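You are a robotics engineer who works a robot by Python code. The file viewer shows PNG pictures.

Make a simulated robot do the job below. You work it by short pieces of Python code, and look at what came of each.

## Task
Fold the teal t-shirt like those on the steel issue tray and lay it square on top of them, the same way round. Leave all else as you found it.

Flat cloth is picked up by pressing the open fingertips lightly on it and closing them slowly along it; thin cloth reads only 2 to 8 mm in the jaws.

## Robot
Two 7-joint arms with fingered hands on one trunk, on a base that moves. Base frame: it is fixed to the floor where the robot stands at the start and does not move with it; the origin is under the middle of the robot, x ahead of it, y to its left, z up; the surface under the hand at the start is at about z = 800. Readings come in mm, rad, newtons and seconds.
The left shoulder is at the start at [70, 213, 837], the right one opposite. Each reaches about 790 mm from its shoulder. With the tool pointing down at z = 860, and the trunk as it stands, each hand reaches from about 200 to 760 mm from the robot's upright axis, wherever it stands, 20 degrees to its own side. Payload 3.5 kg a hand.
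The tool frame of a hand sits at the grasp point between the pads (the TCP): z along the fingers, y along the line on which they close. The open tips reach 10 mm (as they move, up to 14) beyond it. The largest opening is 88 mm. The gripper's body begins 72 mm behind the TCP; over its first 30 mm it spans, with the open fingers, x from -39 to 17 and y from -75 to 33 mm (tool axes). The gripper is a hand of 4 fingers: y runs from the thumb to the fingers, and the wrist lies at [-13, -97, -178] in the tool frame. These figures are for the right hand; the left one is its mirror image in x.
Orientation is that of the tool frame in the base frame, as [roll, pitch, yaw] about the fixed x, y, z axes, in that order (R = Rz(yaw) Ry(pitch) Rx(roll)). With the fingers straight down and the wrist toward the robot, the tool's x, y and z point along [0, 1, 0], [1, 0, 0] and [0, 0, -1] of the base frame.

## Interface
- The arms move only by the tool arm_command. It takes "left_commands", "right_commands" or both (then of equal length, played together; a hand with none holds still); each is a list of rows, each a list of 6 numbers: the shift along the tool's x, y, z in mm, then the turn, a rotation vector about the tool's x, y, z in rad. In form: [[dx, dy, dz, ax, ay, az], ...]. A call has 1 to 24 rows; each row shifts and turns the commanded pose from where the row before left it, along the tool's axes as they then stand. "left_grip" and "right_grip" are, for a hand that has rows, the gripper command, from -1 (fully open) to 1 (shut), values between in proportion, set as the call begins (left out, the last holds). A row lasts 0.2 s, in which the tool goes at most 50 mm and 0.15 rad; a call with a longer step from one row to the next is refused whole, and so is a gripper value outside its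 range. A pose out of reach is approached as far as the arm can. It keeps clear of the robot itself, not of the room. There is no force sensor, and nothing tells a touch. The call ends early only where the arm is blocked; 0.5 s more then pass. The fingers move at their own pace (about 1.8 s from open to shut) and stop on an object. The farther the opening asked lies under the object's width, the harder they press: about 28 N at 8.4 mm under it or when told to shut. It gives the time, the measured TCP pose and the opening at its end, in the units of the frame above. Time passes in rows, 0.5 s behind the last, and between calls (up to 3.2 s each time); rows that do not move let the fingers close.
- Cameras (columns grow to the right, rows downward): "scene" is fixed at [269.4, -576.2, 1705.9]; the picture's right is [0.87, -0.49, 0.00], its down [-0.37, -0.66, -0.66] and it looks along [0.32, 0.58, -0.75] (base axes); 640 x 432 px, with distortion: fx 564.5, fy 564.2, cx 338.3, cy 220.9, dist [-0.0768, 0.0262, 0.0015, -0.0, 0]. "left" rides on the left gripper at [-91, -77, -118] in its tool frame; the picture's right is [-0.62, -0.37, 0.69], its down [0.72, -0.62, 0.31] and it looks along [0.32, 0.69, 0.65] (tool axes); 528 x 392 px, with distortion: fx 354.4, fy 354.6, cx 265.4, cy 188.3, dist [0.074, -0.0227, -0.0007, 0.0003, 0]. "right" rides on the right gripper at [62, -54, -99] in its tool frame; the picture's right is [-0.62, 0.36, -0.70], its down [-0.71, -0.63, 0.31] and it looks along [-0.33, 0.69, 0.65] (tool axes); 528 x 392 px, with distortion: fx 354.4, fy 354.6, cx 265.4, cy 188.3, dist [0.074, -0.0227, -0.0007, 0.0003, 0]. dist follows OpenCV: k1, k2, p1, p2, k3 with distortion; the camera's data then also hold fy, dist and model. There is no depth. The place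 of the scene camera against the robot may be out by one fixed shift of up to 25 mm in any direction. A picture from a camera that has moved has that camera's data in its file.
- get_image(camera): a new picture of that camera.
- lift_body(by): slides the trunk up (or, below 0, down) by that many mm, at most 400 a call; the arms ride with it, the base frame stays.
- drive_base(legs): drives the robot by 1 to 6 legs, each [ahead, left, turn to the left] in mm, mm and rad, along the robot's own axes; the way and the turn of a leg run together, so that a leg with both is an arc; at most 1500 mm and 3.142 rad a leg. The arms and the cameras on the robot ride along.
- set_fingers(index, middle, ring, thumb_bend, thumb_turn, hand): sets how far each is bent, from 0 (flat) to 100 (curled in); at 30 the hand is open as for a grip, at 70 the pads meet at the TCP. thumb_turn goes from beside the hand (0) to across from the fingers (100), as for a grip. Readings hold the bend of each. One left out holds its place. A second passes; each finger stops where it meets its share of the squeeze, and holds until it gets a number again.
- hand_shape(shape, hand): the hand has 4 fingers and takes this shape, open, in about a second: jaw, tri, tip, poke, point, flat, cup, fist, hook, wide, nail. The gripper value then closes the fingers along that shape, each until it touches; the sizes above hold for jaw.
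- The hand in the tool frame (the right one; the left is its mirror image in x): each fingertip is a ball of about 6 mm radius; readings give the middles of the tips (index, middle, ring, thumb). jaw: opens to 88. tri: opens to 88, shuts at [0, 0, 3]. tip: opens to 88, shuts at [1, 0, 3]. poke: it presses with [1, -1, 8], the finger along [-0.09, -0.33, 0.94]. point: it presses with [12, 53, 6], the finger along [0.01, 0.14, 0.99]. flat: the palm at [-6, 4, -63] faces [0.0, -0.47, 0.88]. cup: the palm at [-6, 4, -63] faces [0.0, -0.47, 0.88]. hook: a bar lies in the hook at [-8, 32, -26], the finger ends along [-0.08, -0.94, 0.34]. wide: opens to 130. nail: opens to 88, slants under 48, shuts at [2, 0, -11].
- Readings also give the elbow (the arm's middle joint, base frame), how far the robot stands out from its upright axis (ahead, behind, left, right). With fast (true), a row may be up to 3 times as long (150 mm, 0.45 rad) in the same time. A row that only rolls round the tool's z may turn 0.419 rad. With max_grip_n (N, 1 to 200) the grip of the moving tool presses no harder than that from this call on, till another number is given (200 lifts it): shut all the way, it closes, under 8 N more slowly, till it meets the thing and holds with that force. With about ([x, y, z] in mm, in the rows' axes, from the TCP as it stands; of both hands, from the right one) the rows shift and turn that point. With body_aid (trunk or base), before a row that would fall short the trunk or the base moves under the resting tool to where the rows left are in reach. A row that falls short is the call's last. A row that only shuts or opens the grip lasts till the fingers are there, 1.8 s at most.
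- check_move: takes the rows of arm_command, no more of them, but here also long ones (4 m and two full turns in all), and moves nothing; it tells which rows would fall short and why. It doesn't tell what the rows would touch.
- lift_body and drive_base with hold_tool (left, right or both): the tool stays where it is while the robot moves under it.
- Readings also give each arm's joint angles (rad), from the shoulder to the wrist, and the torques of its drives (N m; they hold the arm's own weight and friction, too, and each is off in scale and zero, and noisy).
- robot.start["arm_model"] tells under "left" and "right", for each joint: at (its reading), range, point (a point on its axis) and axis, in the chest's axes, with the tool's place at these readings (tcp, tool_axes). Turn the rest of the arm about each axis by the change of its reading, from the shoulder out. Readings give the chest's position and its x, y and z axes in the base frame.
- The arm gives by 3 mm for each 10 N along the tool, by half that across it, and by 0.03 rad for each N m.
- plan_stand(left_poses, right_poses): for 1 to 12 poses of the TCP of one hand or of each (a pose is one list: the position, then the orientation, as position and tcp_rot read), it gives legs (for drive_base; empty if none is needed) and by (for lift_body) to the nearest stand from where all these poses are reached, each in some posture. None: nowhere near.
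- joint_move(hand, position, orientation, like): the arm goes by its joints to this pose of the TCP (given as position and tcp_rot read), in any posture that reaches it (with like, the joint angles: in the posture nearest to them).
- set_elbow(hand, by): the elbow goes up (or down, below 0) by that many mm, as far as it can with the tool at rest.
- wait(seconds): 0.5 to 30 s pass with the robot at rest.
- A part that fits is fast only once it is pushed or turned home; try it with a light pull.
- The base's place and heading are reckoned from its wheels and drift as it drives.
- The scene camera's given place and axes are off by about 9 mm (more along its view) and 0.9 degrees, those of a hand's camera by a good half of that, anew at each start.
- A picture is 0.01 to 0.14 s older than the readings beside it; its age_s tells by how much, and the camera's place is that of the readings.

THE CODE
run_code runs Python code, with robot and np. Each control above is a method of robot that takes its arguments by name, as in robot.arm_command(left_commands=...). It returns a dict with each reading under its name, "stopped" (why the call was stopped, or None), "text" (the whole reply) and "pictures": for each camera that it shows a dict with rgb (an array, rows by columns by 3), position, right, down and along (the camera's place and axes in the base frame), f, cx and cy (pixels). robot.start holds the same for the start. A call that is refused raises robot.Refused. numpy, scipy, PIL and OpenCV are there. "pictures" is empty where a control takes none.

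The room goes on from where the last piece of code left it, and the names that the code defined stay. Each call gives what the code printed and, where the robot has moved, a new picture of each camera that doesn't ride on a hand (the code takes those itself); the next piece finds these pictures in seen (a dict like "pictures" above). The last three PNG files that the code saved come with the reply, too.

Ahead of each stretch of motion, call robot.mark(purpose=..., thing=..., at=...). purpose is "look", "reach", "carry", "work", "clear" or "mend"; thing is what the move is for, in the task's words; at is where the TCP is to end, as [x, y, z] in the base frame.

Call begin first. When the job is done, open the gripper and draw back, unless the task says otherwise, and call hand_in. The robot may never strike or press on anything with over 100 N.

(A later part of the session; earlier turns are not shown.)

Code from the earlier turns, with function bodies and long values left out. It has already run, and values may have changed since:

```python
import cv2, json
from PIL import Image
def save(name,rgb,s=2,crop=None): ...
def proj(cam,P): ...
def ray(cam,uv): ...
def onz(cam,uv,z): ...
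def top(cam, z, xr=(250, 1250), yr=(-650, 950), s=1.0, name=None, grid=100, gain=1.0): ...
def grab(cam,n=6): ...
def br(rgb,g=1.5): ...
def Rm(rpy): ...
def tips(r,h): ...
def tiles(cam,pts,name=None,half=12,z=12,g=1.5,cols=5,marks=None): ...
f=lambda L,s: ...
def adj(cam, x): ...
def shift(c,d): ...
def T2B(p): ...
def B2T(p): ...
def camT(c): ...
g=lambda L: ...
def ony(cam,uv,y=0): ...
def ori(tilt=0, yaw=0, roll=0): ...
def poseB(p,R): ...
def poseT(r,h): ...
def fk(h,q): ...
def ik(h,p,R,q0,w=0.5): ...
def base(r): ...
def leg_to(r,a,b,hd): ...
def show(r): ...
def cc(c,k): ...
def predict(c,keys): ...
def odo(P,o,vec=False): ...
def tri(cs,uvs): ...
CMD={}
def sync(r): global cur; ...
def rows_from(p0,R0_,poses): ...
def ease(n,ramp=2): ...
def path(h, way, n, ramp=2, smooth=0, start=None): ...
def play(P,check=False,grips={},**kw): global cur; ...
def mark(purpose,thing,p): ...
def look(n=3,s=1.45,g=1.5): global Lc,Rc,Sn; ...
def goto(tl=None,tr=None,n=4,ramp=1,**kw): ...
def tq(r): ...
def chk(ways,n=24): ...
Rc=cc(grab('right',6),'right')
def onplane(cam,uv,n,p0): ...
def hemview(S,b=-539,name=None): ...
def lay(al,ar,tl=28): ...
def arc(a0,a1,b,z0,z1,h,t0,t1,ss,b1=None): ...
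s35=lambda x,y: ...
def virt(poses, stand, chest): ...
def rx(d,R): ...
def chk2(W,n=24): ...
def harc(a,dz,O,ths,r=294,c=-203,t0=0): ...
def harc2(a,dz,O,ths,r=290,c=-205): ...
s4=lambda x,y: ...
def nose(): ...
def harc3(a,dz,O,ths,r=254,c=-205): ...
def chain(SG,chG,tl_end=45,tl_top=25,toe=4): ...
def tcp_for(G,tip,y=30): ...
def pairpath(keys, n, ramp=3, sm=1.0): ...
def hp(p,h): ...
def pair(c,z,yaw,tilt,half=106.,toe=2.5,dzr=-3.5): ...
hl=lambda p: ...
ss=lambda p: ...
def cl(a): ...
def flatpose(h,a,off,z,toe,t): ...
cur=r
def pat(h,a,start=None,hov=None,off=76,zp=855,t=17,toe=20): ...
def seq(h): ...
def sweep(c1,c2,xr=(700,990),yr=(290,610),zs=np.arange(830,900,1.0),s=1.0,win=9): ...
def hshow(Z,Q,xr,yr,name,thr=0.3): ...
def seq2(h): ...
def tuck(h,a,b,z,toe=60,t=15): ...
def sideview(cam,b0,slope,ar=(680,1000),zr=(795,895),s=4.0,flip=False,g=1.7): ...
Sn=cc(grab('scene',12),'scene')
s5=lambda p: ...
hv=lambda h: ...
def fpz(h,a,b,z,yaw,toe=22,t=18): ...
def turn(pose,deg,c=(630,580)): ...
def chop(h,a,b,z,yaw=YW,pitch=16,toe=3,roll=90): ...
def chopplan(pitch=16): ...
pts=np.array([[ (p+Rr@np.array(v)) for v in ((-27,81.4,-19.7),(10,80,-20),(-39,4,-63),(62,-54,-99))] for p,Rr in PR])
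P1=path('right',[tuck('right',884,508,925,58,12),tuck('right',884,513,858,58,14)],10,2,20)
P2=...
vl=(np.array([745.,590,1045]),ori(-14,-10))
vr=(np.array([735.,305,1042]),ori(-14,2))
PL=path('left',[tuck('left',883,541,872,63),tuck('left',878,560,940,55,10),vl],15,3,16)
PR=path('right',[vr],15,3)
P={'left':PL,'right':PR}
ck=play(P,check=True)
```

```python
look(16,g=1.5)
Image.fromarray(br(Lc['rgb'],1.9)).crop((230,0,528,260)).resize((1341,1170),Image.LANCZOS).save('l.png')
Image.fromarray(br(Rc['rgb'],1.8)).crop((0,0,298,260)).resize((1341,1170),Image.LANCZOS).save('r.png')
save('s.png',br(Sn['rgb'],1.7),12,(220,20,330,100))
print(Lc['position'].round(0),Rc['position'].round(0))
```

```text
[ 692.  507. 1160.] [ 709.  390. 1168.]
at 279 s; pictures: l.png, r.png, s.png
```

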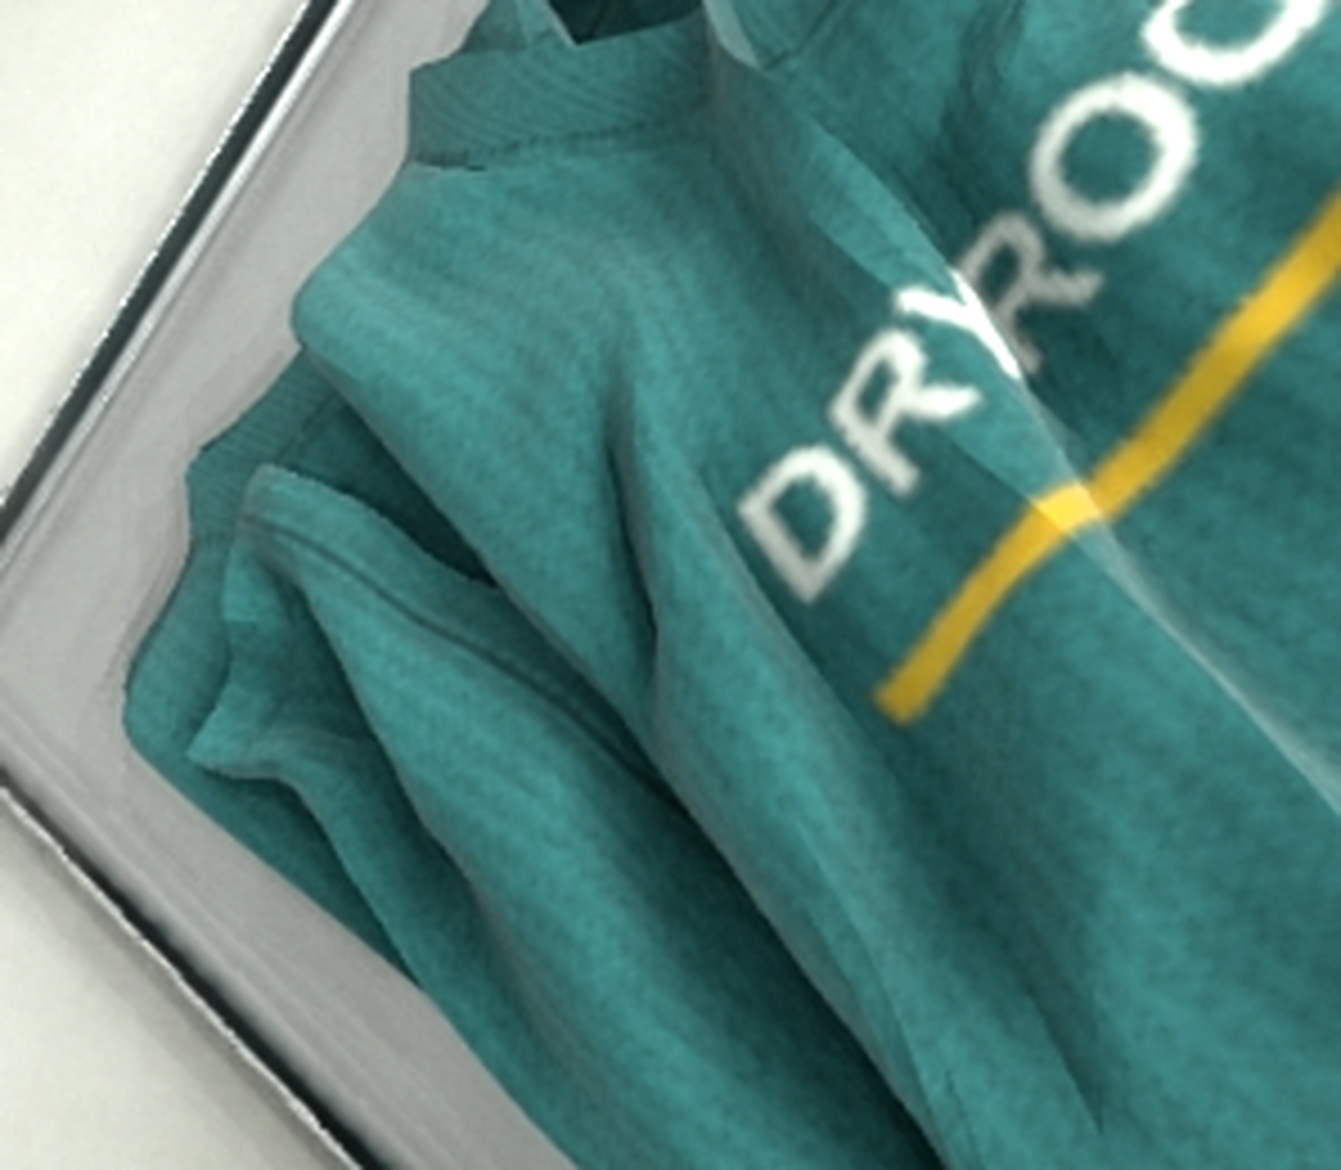

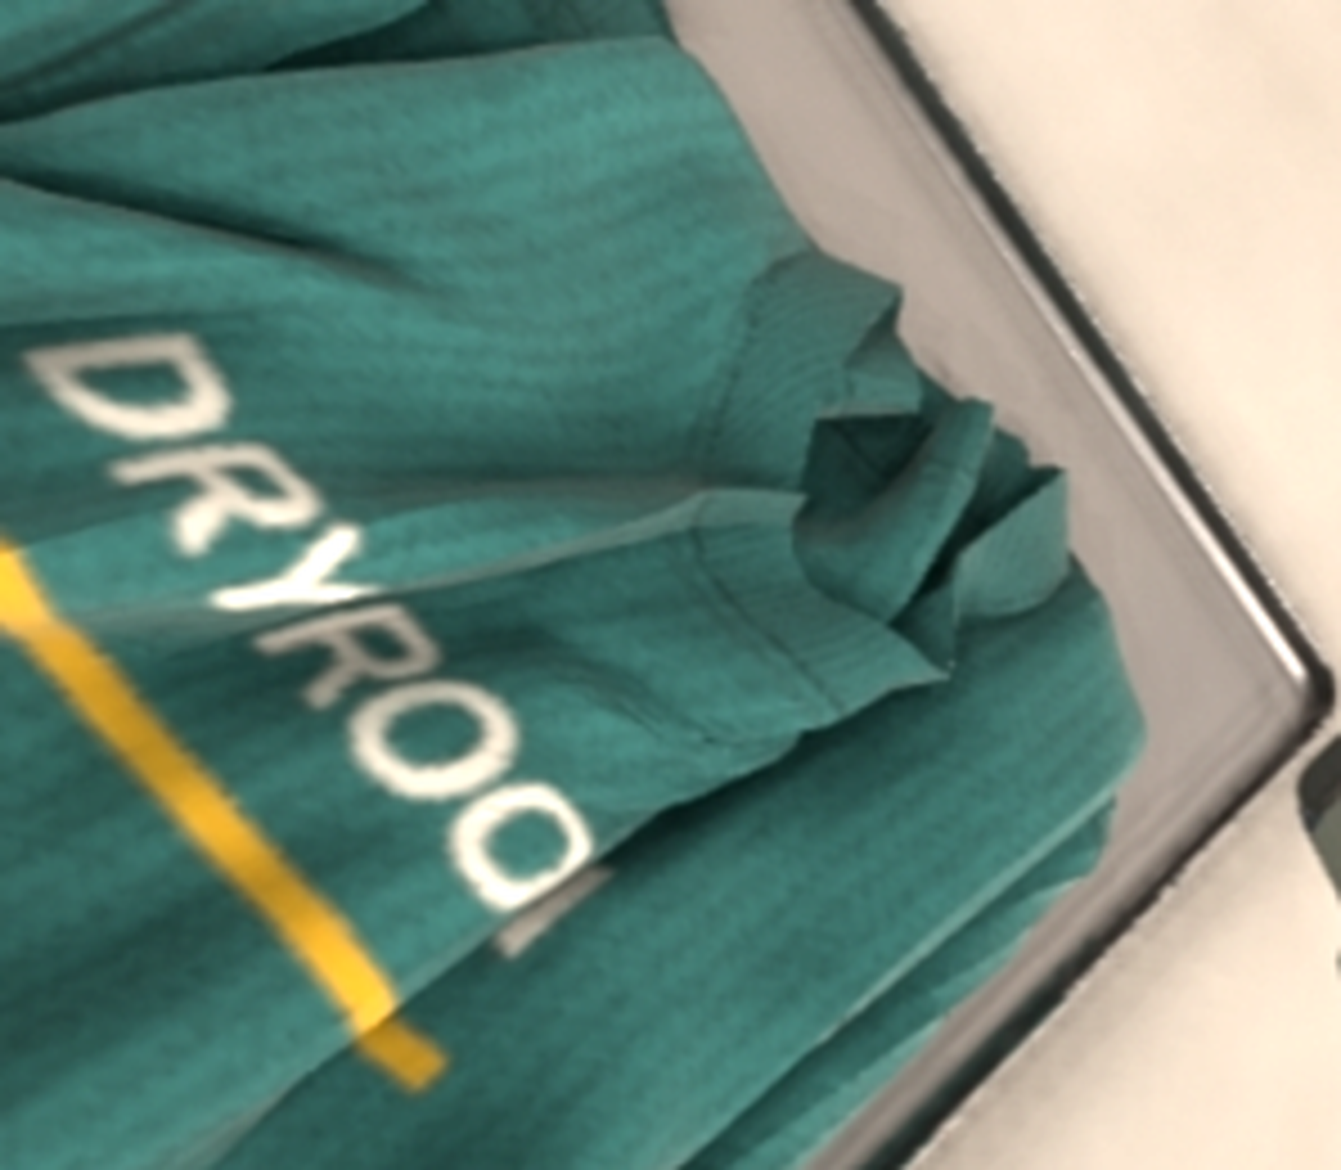

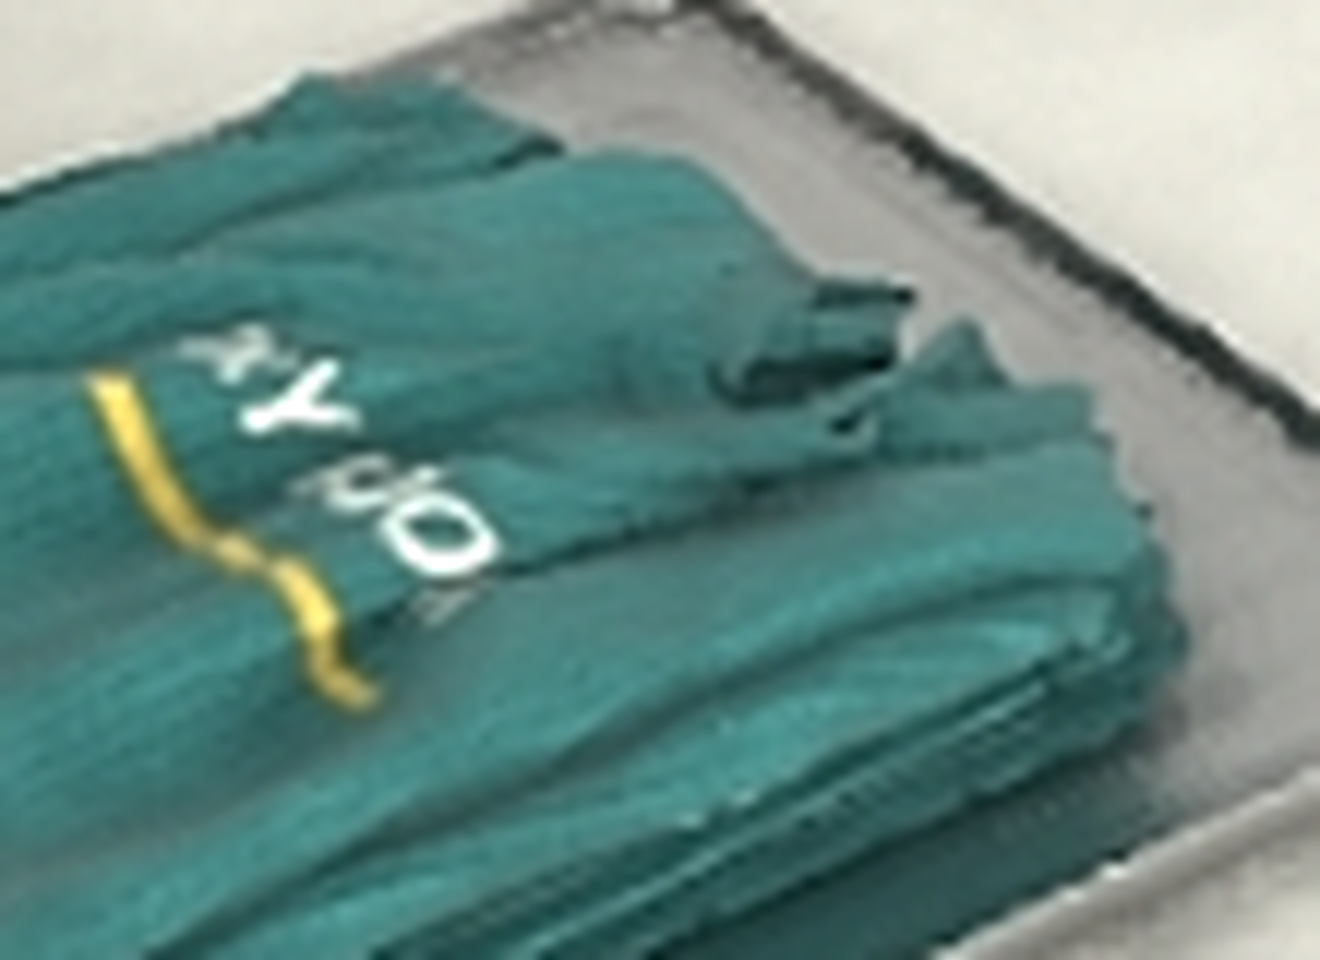

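```python
l_=lambda p:np.array(p)/4.5+[230,0]-0.39; r_=lambda p:np.array(p)/4.5-0.39; s_=lambda p:np.array(p)/12+[220,20]-0.46
for nm,l,r2,s2 in [('corner',(297,305),(690,55),(690,165)),('junction',(410,165),(808,252),(815,280)),('collar tip L',(410,72),(900,292),(915,297)),('dent end',(615,350),(430,290),None),('D top',(738,512),(190,338),None),('D bottom',(810,598),(25,358),None),('collar V',(578,45),(818,418),None),('O1',(1115,155),(435,740),None)]:
    print(nm,'LR',*[np.round(x,1) for x in tri([Lc,Rc],[l_(l),r_(r2)])], '| LS' if s2 else '',tri([Lc,Sn],[l_(l),s_(s2)])[0].round(1) if s2 else '')
print('flap corner',tri([Lc,Sn],[l_((265,468)),s_((555,148))]),'fold corner',tri([Lc,Sn],[l_((190,757)),s_((315,75))]))
print('stack collar tip L',onz(Lc,[l_((190,460))],822).round(0),'stack shoulder',onz(Lc,[l_((128,720))],832).round(0), 'stack far edge',onz(Lc,[l_((300,350))],828).round(0))
print('right shoulder',tri([Rc,Sn],[r_((1143,740)),s_((1150,560))]))
Z,Q=sweep(Lc,Rc,xr=(700,990),yr=(290,610),zs=np.arange(830,900,1.0),win=7)
hshow(Z,Q,(700,990),(290,610),'z.png',0.35)
```

```text
corner LR [931.3 472.4 872.6] [[ 0.6  0.2]
 [ 0.4 -0.5]] | LS [944.7 470.7 859.9]
junction LR [936.1 433.5 856.2] [[ 1.1  0.4]
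 [ 0.8 -0.9]] | LS [947.1 430.8 847. ]
collar tip L LR [949.5 415.9 856. ] [[ 1.2  0.5]
 [ 0.8 -1. ]] | LS [961.6 412.4 845.4]
dent end LR [845.5 456.7 891. ] [[ 1.8  0.6]
 [ 1.3 -1.6]]  
D top LR [813.6 470.3 880.3] [[ 1.4  0.5]
 [ 1.1 -1.2]]  
D bottom LR [792.8 477.7 882.8] [[ 1.8  0.6]
 [ 1.5 -1.5]]  
collar V LR [901.2 405.1 871.5] [[ 2.   0.7]
 [ 1.3 -1.6]]  
O1 LR [793.4 401.2 885.9] [[ 1.7  0.4]
 [ 1.  -1.1]]  
flap corner (array([932.847, 505.275, 854.312]), [array([-1.1, -0.9]), array([-0.3,  0.4])]) fold corner (array([912.137, 571.17 , 851.967]), [array([-2.4, -2.2]), array([-0.9,  0.9])])
stack collar tip L [[980. 514. 822.]] stack shoulder [[945. 578. 832.]] stack far edge [[961. 476. 828.]]
right shoulder (array([929.627, 299.717, 845.726]), [array([ 0.9, -0.5]), array([-0.3,  0.3])])
at 279 s; pictures: z.png
```

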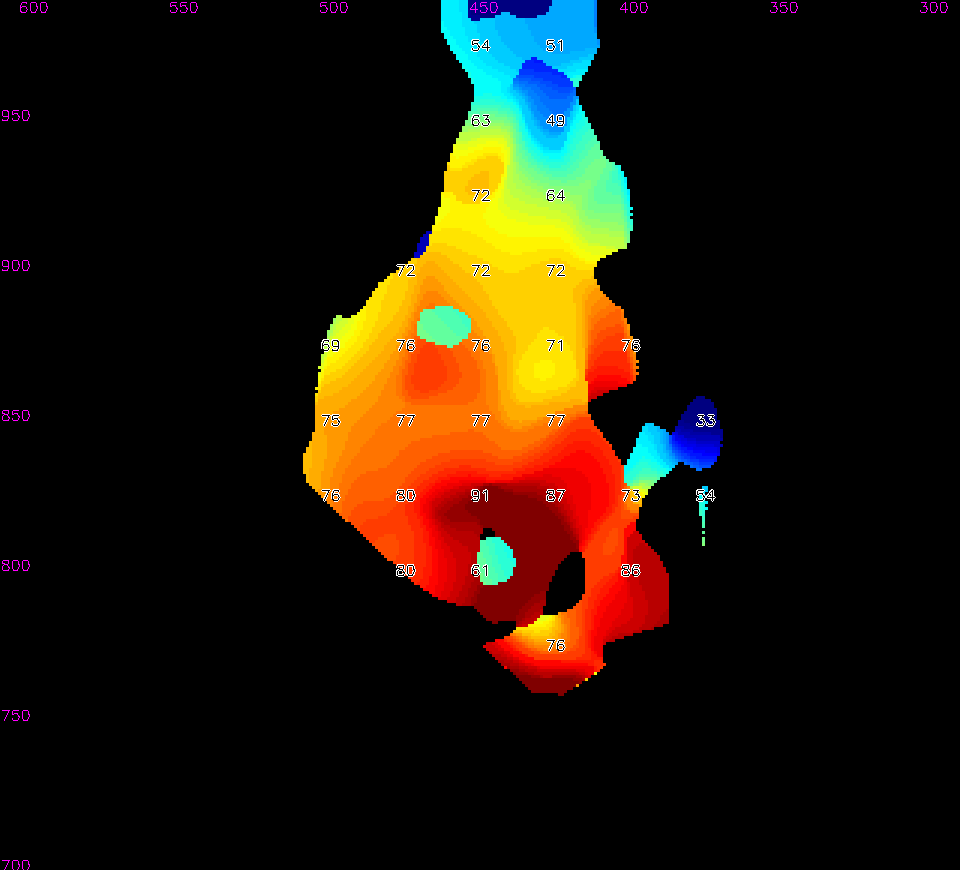

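```python
def sideproj(cam,b0,ar=(50,560),zr=(300,1200),s=1.3,g=1.6):
    aa=np.arange(ar[0],ar[1],1/s); zz=np.arange(zr[1],zr[0],-1/s); Zz,Aa=np.meshgrid(zz,aa,indexing='ij')
    uv=np.nan_to_num(proj(cam,np.stack([Aa,np.full_like(Aa,b0),Zz],-1)),nan=-100).astype(np.float32)
    im=np.clip(cv2.remap(cam['rgb'],uv[...,0],uv[...,1],cv2.INTER_CUBIC)*g,0,255).astype(np.uint8); ov=im.copy()
    for a in range(100,ar[1],50): x=int((a-ar[0])*s); cv2.line(ov,(x,0),(x,im.shape[0]),(255,255,0),1); [cv2.putText(I,str(a),(x+2,12),0,0.45,(255,0,0),1) for I in (im,ov)]
    for z in range(zr[0],zr[1],100): y=int((zr[1]-z)*s); cv2.line(ov,(0,y),(im.shape[1],y),(255,255,0),1); [cv2.putText(I,str(z),(2,y-2),0,0.45,(255,0,0),1) for I in (im,ov)]
    return cv2.addWeighted(im,0.7,ov,0.3,0)
Image.fromarray(np.hstack([sideproj(Sn,385),sideproj(Sn,290)])).save('s.png')
def pinchpose(a,b,z,yaw,t): return (np.array([a,b,z],float),ori(t,yaw))
for dx,ch in ((0,1096),(50,1096),(90,1096),(110,1150)):
    for yaw,t in ((-15,-20),(-15,0),(-60,25),(-75,28)):
        B=base(cur); st=(B[0]+dx,B[1],B[2])
        W=[pinchpose(920,462,920,yaw,t),pinchpose(920,462,862,yaw,t),pinchpose(935,520,890,yaw+8,t),pinchpose(940,565,866,yaw+12,t)]
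        W=virt(W,st,ch); Pp=path('left',W[:1],5,1)+W[1:]
        c=robot.check_move(left_commands=rows_from(*CMD['left'],Pp)); print(dx,ch,yaw,t,c['text'].split('\n')[0][:130])
```

```text
0 1096 -15 -20 left hand would fall short: row 5, 6, 7, 8 (row 5: the arm is stretched; short by 18.0 mm and 0.017 rad; no clear posture reaches 
0 1096 -15 0 every row is in reach
0 1096 -60 25 every row is in reach
0 1096 -75 28 left hand would fall short: row 6, 7, 8 (row 6: the arm is stretched; short by 58.0 mm and 0.0 rad; the last pose is in reach with
50 1096 -15 -20 every row is in reach
50 1096 -15 0 every row is in reach
50 1096 -60 25 every row is in reach
50 1096 -75 28 every row is in reach
90 1096 -15 -20 every row is in reach
90 1096 -15 0 every row is in reach
90 1096 -60 25 every row is in reach
90 1096 -75 28 every row is in reach
110 1150 -15 -20 every row is in reach
110 1150 -15 0 every row is in reach
110 1150 -60 25 every row is in reach
110 1150 -75 28 every row is in reach
at 279 s; pictures: scene, s.png
```

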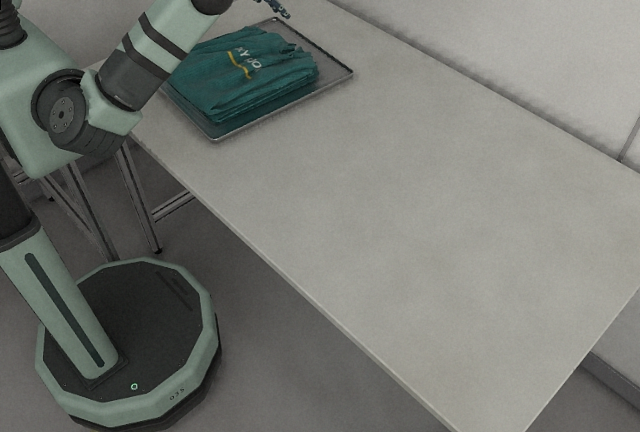

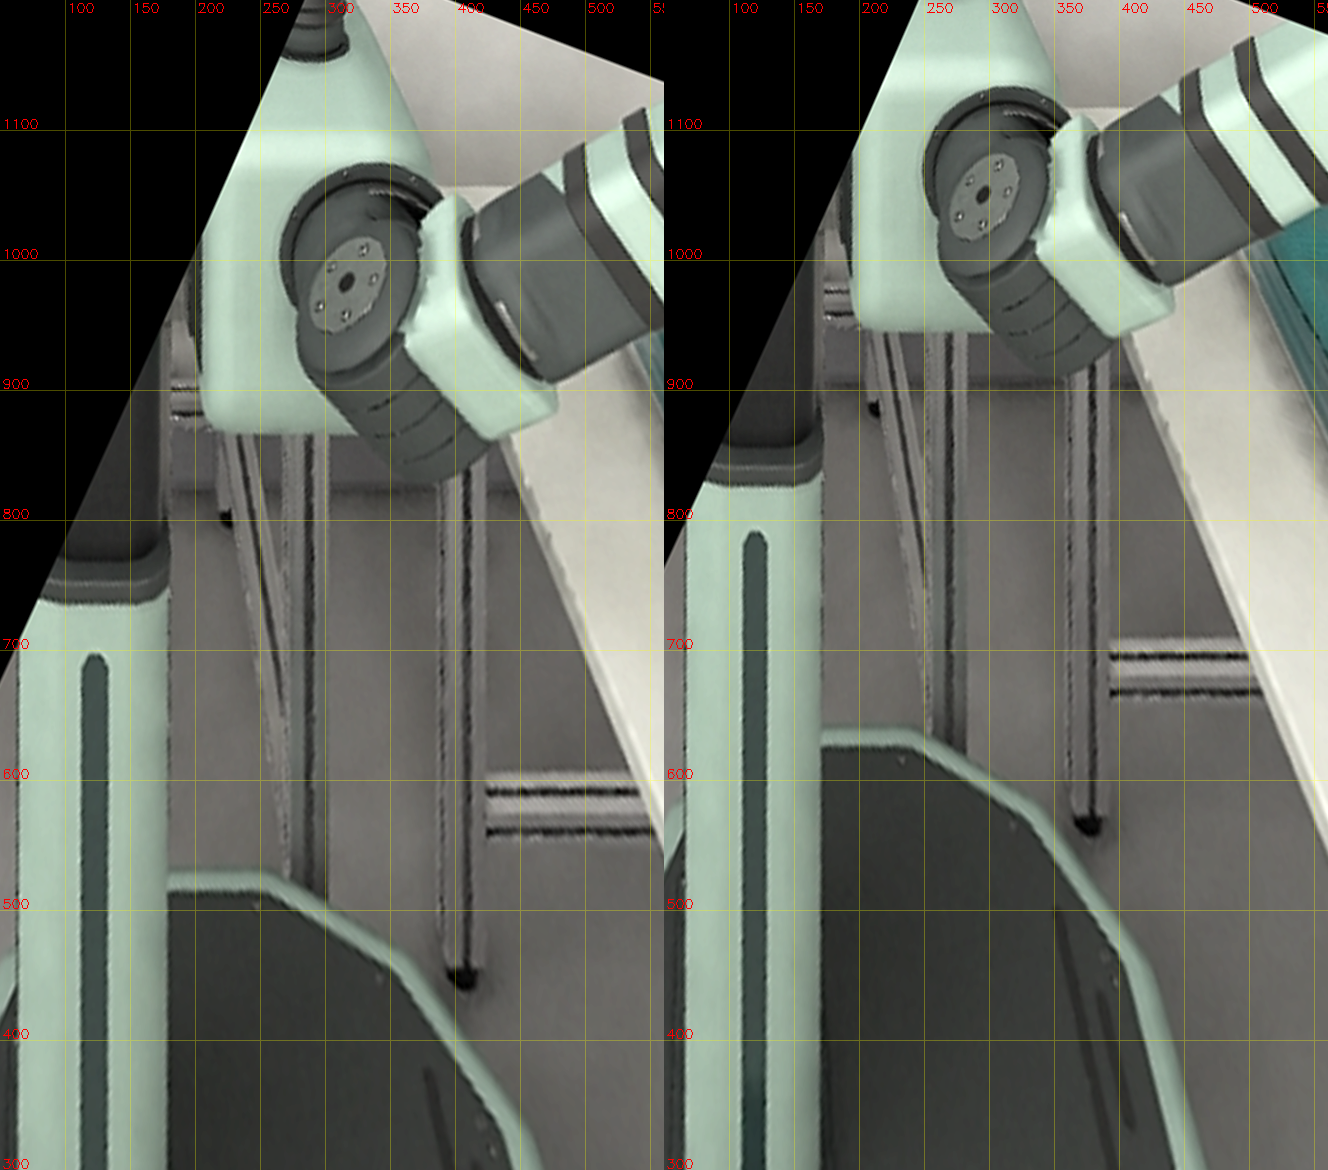

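```python
mark('mend','folded t-shirt',(925,462,925))
r=robot.drive_base(legs=[[60,0,0]]); sync(r); show(r)
r=robot.hand_shape(shape='jaw',hand='left'); cur=r
PL=path('left',[(np.array([926.,462,930]),ori(-15,-15))],11,3)
PR=path('right',[tuck('right',892,330,930,40,14),tuck('right',892,330,900,40,15)],11,3,15)
P={'left':PL,'right':PR}
ck=play(P,check=True)
if 'every row is in reach' in ck['text']:
    r=play(P,grips={'left':-0.15})
    look(10,g=1.6)
    A=top(Lc,866,(820,1020),(360,600),3.6,gain=1.7,grid=25); Bv=top(Rc,866,(820,1020),(260,500),3.6,gain=1.6,grid=25)
    Image.fromarray(np.hstack([A,Bv])).save('t.png')
    print({h:[B2T(t).round(0).tolist() for t in tips(r,h)] for h in ('left','right')})
```

```text
t 280.5 stopped None base [286.085 388.482   0.006] chest z 1096.2
left [ 805.6  589.1 1042. ] z [-0.239  0.041 -0.97 ] y [ 0.955 -0.171 -0.242] open 0.0 q [ 2.34  0.63  1.17  1.6   1.32 -0.33 -0.78] elb [ 546.  753. 1264.]
right [ 796.8  305.7 1040. ] z [-0.248 -0.008 -0.969] y [ 0.968  0.032 -0.248] open 80.6 q [ 2.29  0.32  1.26  1.56  1.36 -0.31 -0.37] elb [ 579.  107. 1281.]
max step 26.0 0.109 every row is in reach
left fingertips at the last pose, as now bent (base frame): [[811.0, 693.0, 917.0], [812.0, 707.0, 916.0], [813.0, 721.0, 919.0], [716.0, 693.0, 942.0]]
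right fingertips at the last pose, as now bent (base frame): [[746.0, 564.0, 901.0], [767.0, 560.0, 899.0], [777.0, 542.0, 901.0], [704.0, 550.0, 910.0]]
left at [924.3 463.1 931.9] err [-1.7  1.1  1.9] rot 0.007 open 50.0 q [ 1.99  0.04  0.9   0.88  0.95 -0.5  -0.82]
right at [818.9 288.8 860.1] err [-2.1 -0.3  1. ] rot 0.006 open 80.6 q [ 1.85  0.82  1.02  2.    0.34  0.37 -1.22]
{'left': [[952.0, 451.0, 922.0], [955.0, 465.0, 921.0], [960.0, 478.0, 923.0], [893.0, 471.0, 937.0]], 'right': [[871.0, 339.0, 901.0], [890.0, 330.0, 899.0], [895.0, 310.0, 901.0], [828.0, 337.0, 910.0]]}
at 285 s; pictures: scene, h.png, t.png
```

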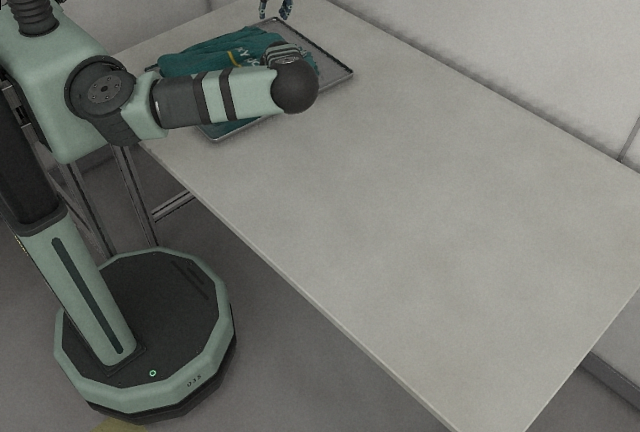

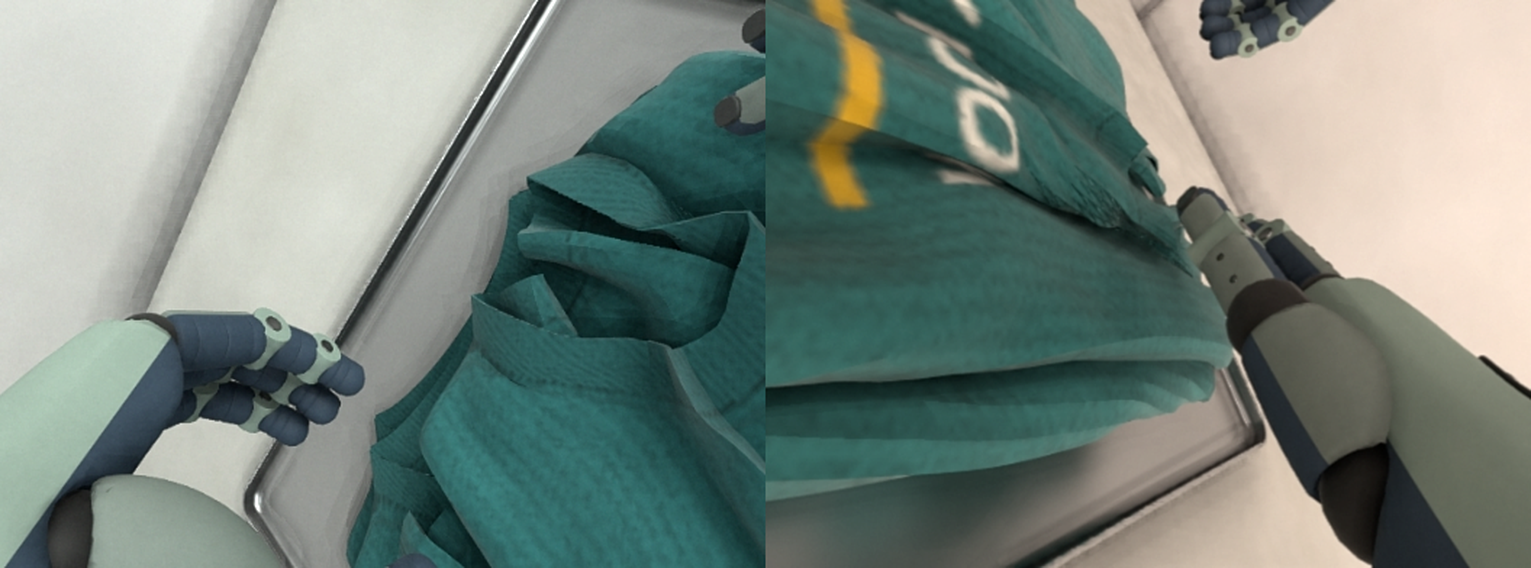

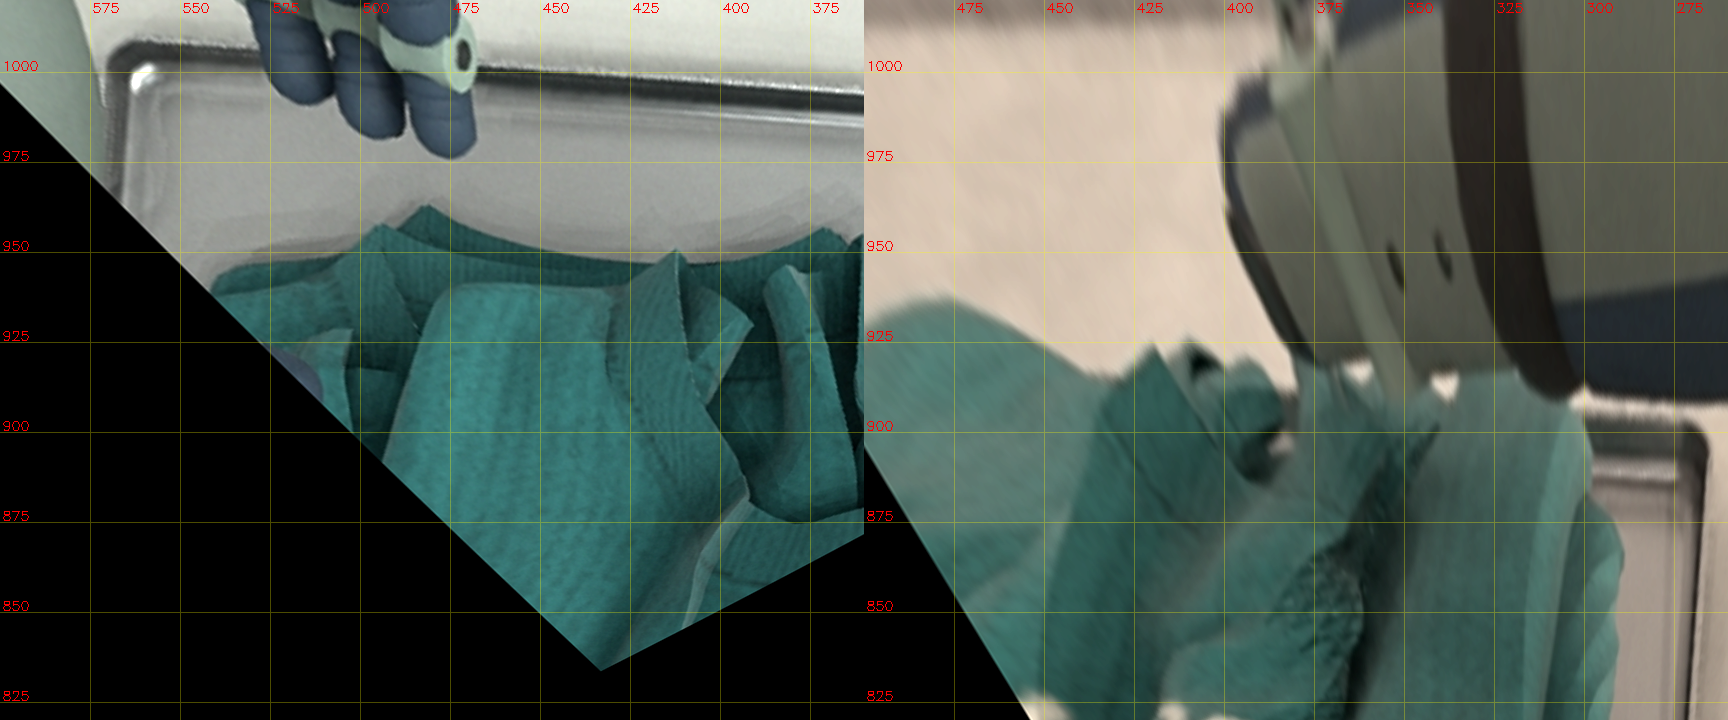

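```python
PL=path('left',[(np.array([928.,466,859.5]),ori(-15,-15))],5,2)
PR=path('right',[tuck('right',893,329,854,40,15)],5,2)
mark('mend','folded t-shirt',PL[-1][0])
r=play({'left':PL,'right':PR})
r=play({'left':[CMD['left']]*6},grips={'left':1})
look(6,g=1.7)
print({h:[B2T(t).round(0).tolist() for t in tips(r,h)] for h in ('left','right')})
```

```text
left at [927.  466.5 862.9] err [-1.   0.5  3.4] rot 0.01 open 49.5 q [ 1.87  0.06  0.88  0.91  0.85 -0.39 -0.8 ]
right at [820.  288.5 816.4] err [-1.9  0.4  3.3] rot 0.014 open 0.0 q [ 1.74  0.8   0.97  1.95  0.2   0.41 -1.33]
left at [925.9 466.9 861.6] err [-2.1  0.9  2.1] rot 0.006 open 0.0 q [ 1.87  0.06  0.88  0.9   0.86 -0.39 -0.8 ]
{'left': [[927.0, 461.0, 858.0], [930.0, 475.0, 855.0], [930.0, 490.0, 860.0], [918.0, 470.0, 860.0]], 'right': [[873.0, 340.0, 861.0], [891.0, 330.0, 857.0], [895.0, 311.0, 860.0], [829.0, 336.0, 868.0]]}
at 289 s; pictures: scene, h.png
```

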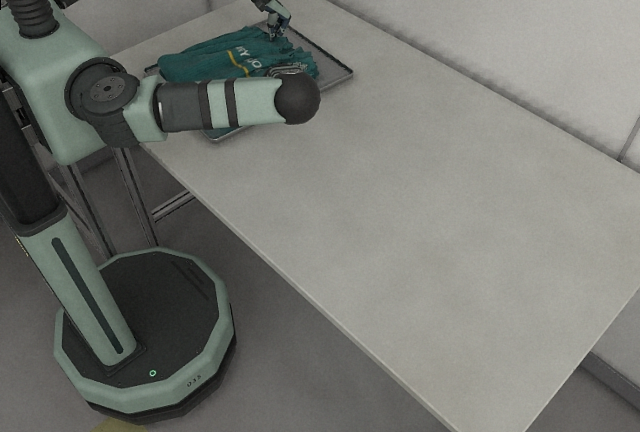

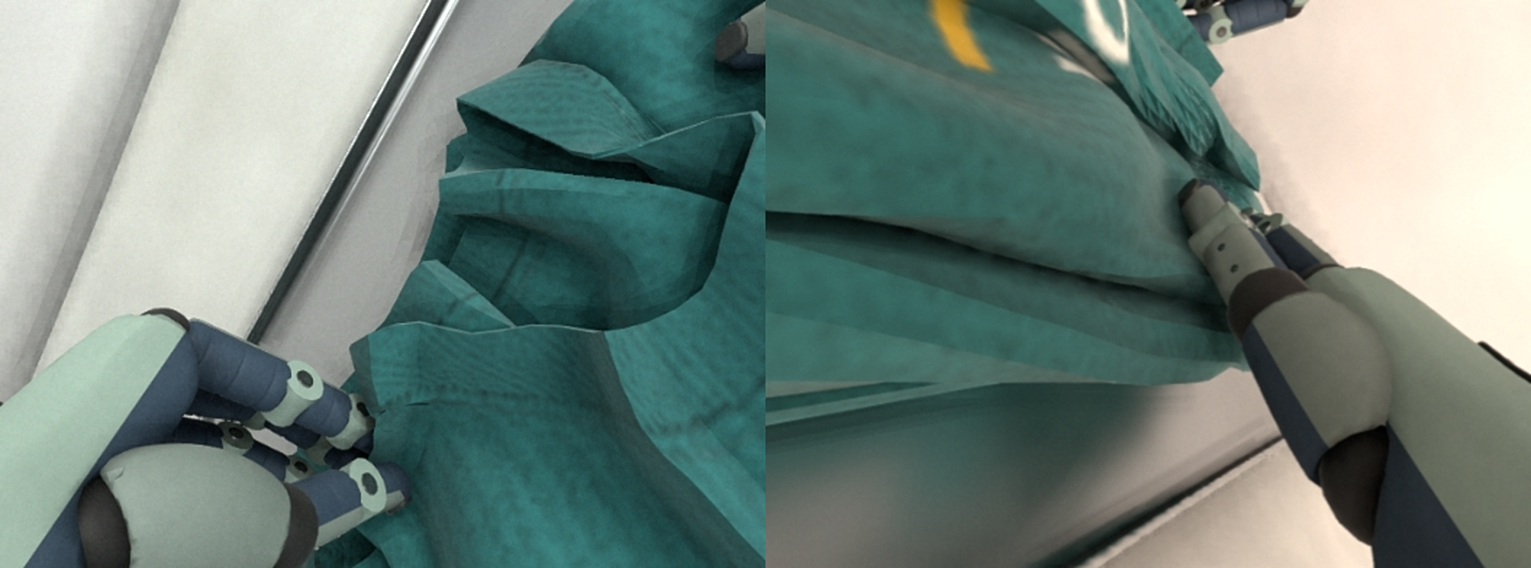

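```python
PL=path('left',[(np.array([925.,476,888]),ori(-12,-14)),(np.array([930.,520,896]),ori(-10,-9)),(np.array([934.,556,888]),ori(-8,-5))],10,3,14)
ck=play({'left':PL},check=True)
if 'every row is in reach' in ck['text']:
    mark('mend','folded t-shirt',PL[-1][0])
    r=play({'left':PL})
    look(8,g=1.7)
    A=top(Lc,868,(760,1020),(290,620),3,gain=1.8,grid=25)
    Image.fromarray(A).save('t.png')
    save('s.png',br(Sn['rgb'],1.7),6,(130,0,370,150))
```

```text
max step 15.9 0.034 every row is in reach
left fingertips at the last pose, as now bent (base frame): [[751.0, 786.0, 885.0], [747.0, 799.0, 884.0], [740.0, 812.0, 889.0], [738.0, 788.0, 886.0]]
left at [931.8 557.6 889. ] err [-2.2  1.6  1. ] rot 0.007 open 0.0 q [ 1.96  0.36  0.94  1.19  0.85 -0.15 -0.73]
at 292 s; pictures: scene, h.png, t.png, s.png
```

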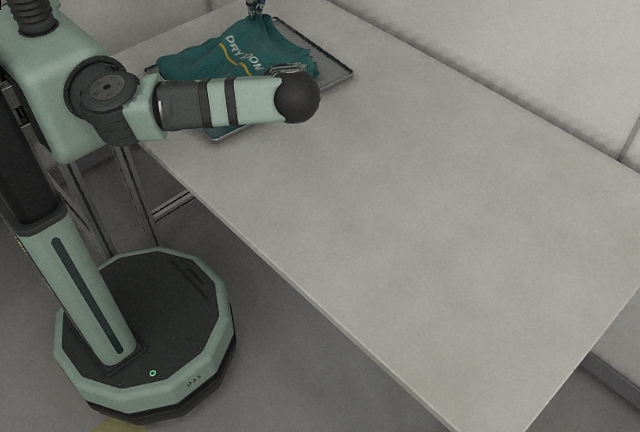

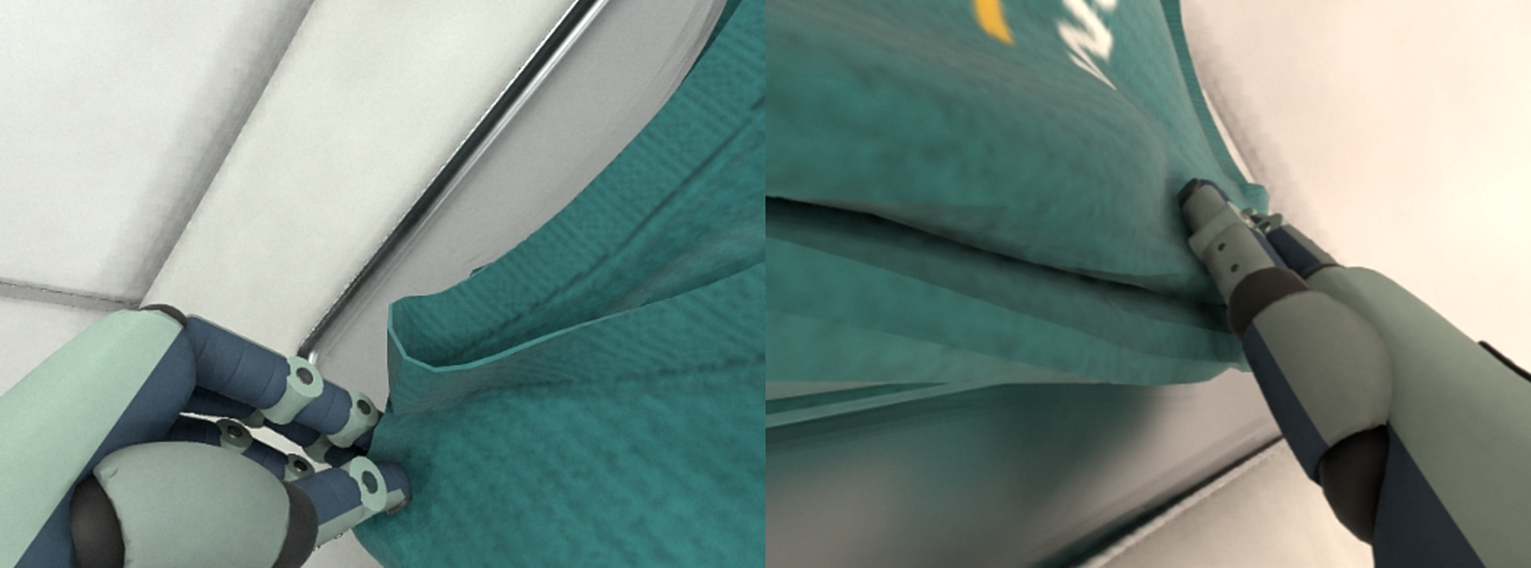

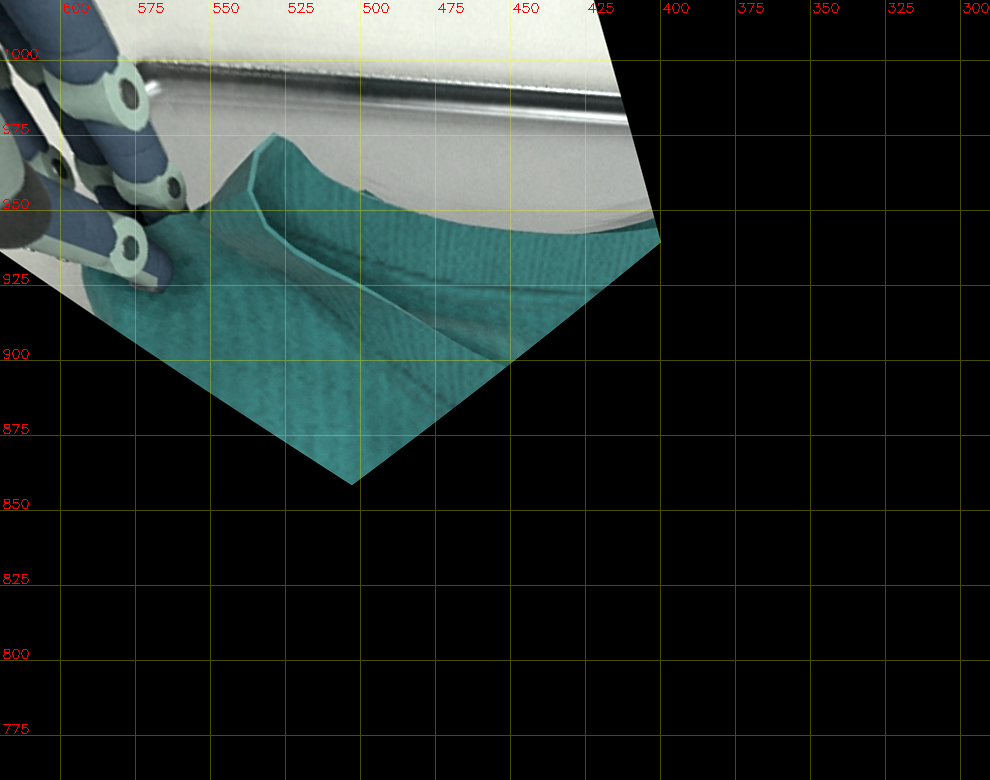

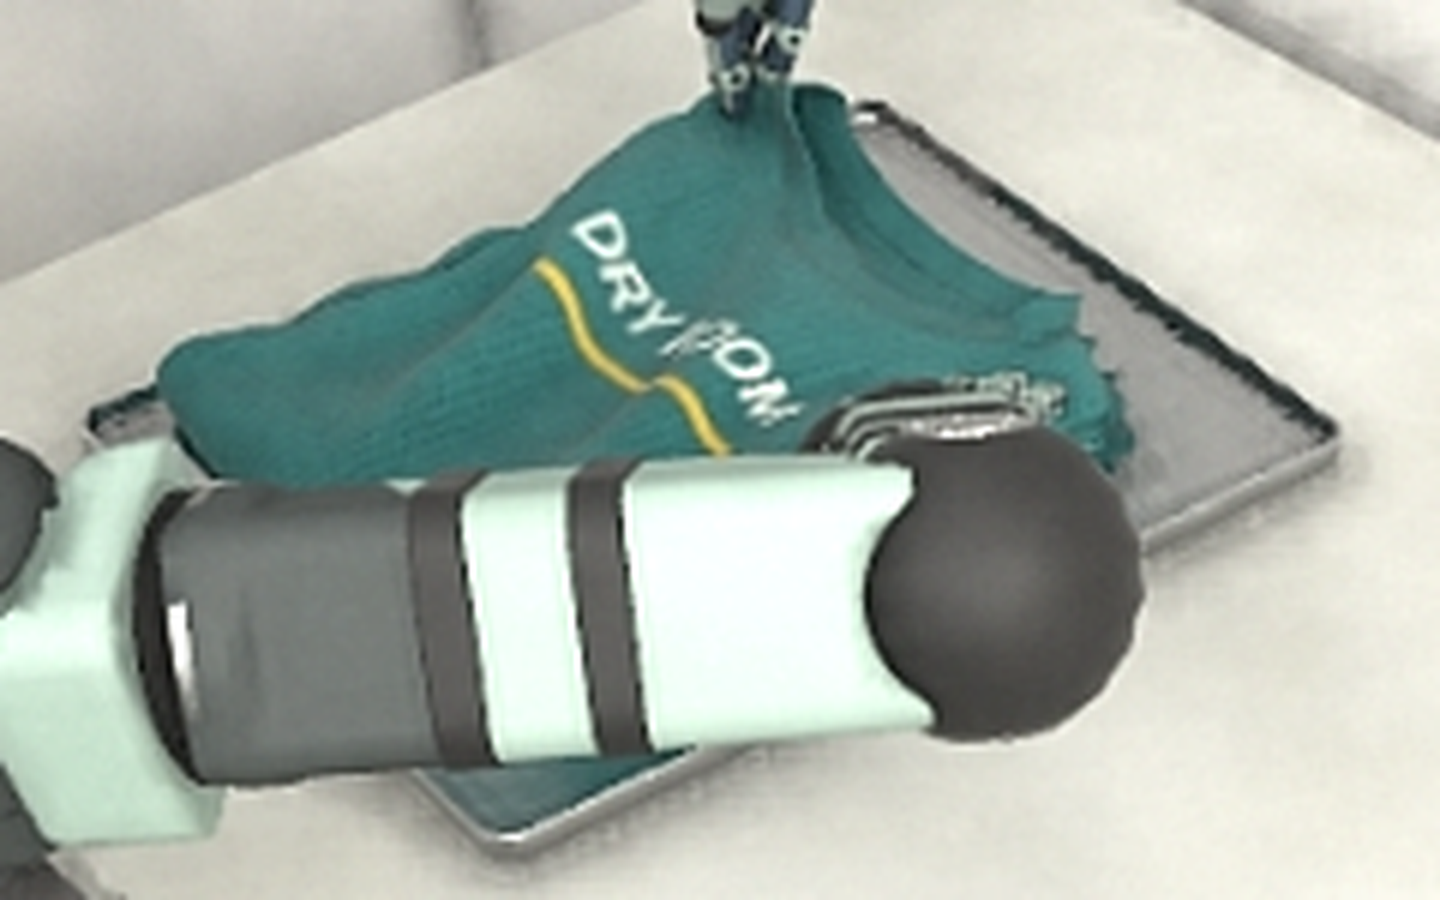

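```python
PL=path('left',[(np.array([950.,570,882]),ori(-8,-3)),(np.array([950.,568,867]),ori(-10,-3))],6,2,5)
ck=play({'left':PL},check=True)
if 'every row is in reach' in ck['text']:
    mark('mend','folded t-shirt',PL[-1][0])
    r=play({'left':PL})
    look(8,g=1.7)
    save('s.png',br(Sn['rgb'],1.7),6,(130,0,370,150))
```

```text
max step 9.2 0.016 every row is in reach
left fingertips at the last pose, as now bent (base frame): [[763.0, 802.0, 864.0], [759.0, 815.0, 863.0], [751.0, 828.0, 868.0], [750.0, 804.0, 866.0]]
left at [947.7 568.8 868.3] err [-2.3  0.8  1.3] rot 0.008 open 0.0 q [ 1.88  0.29  0.89  1.01  0.84 -0.23 -0.76]
at 293 s; pictures: scene, h.png, s.png
```

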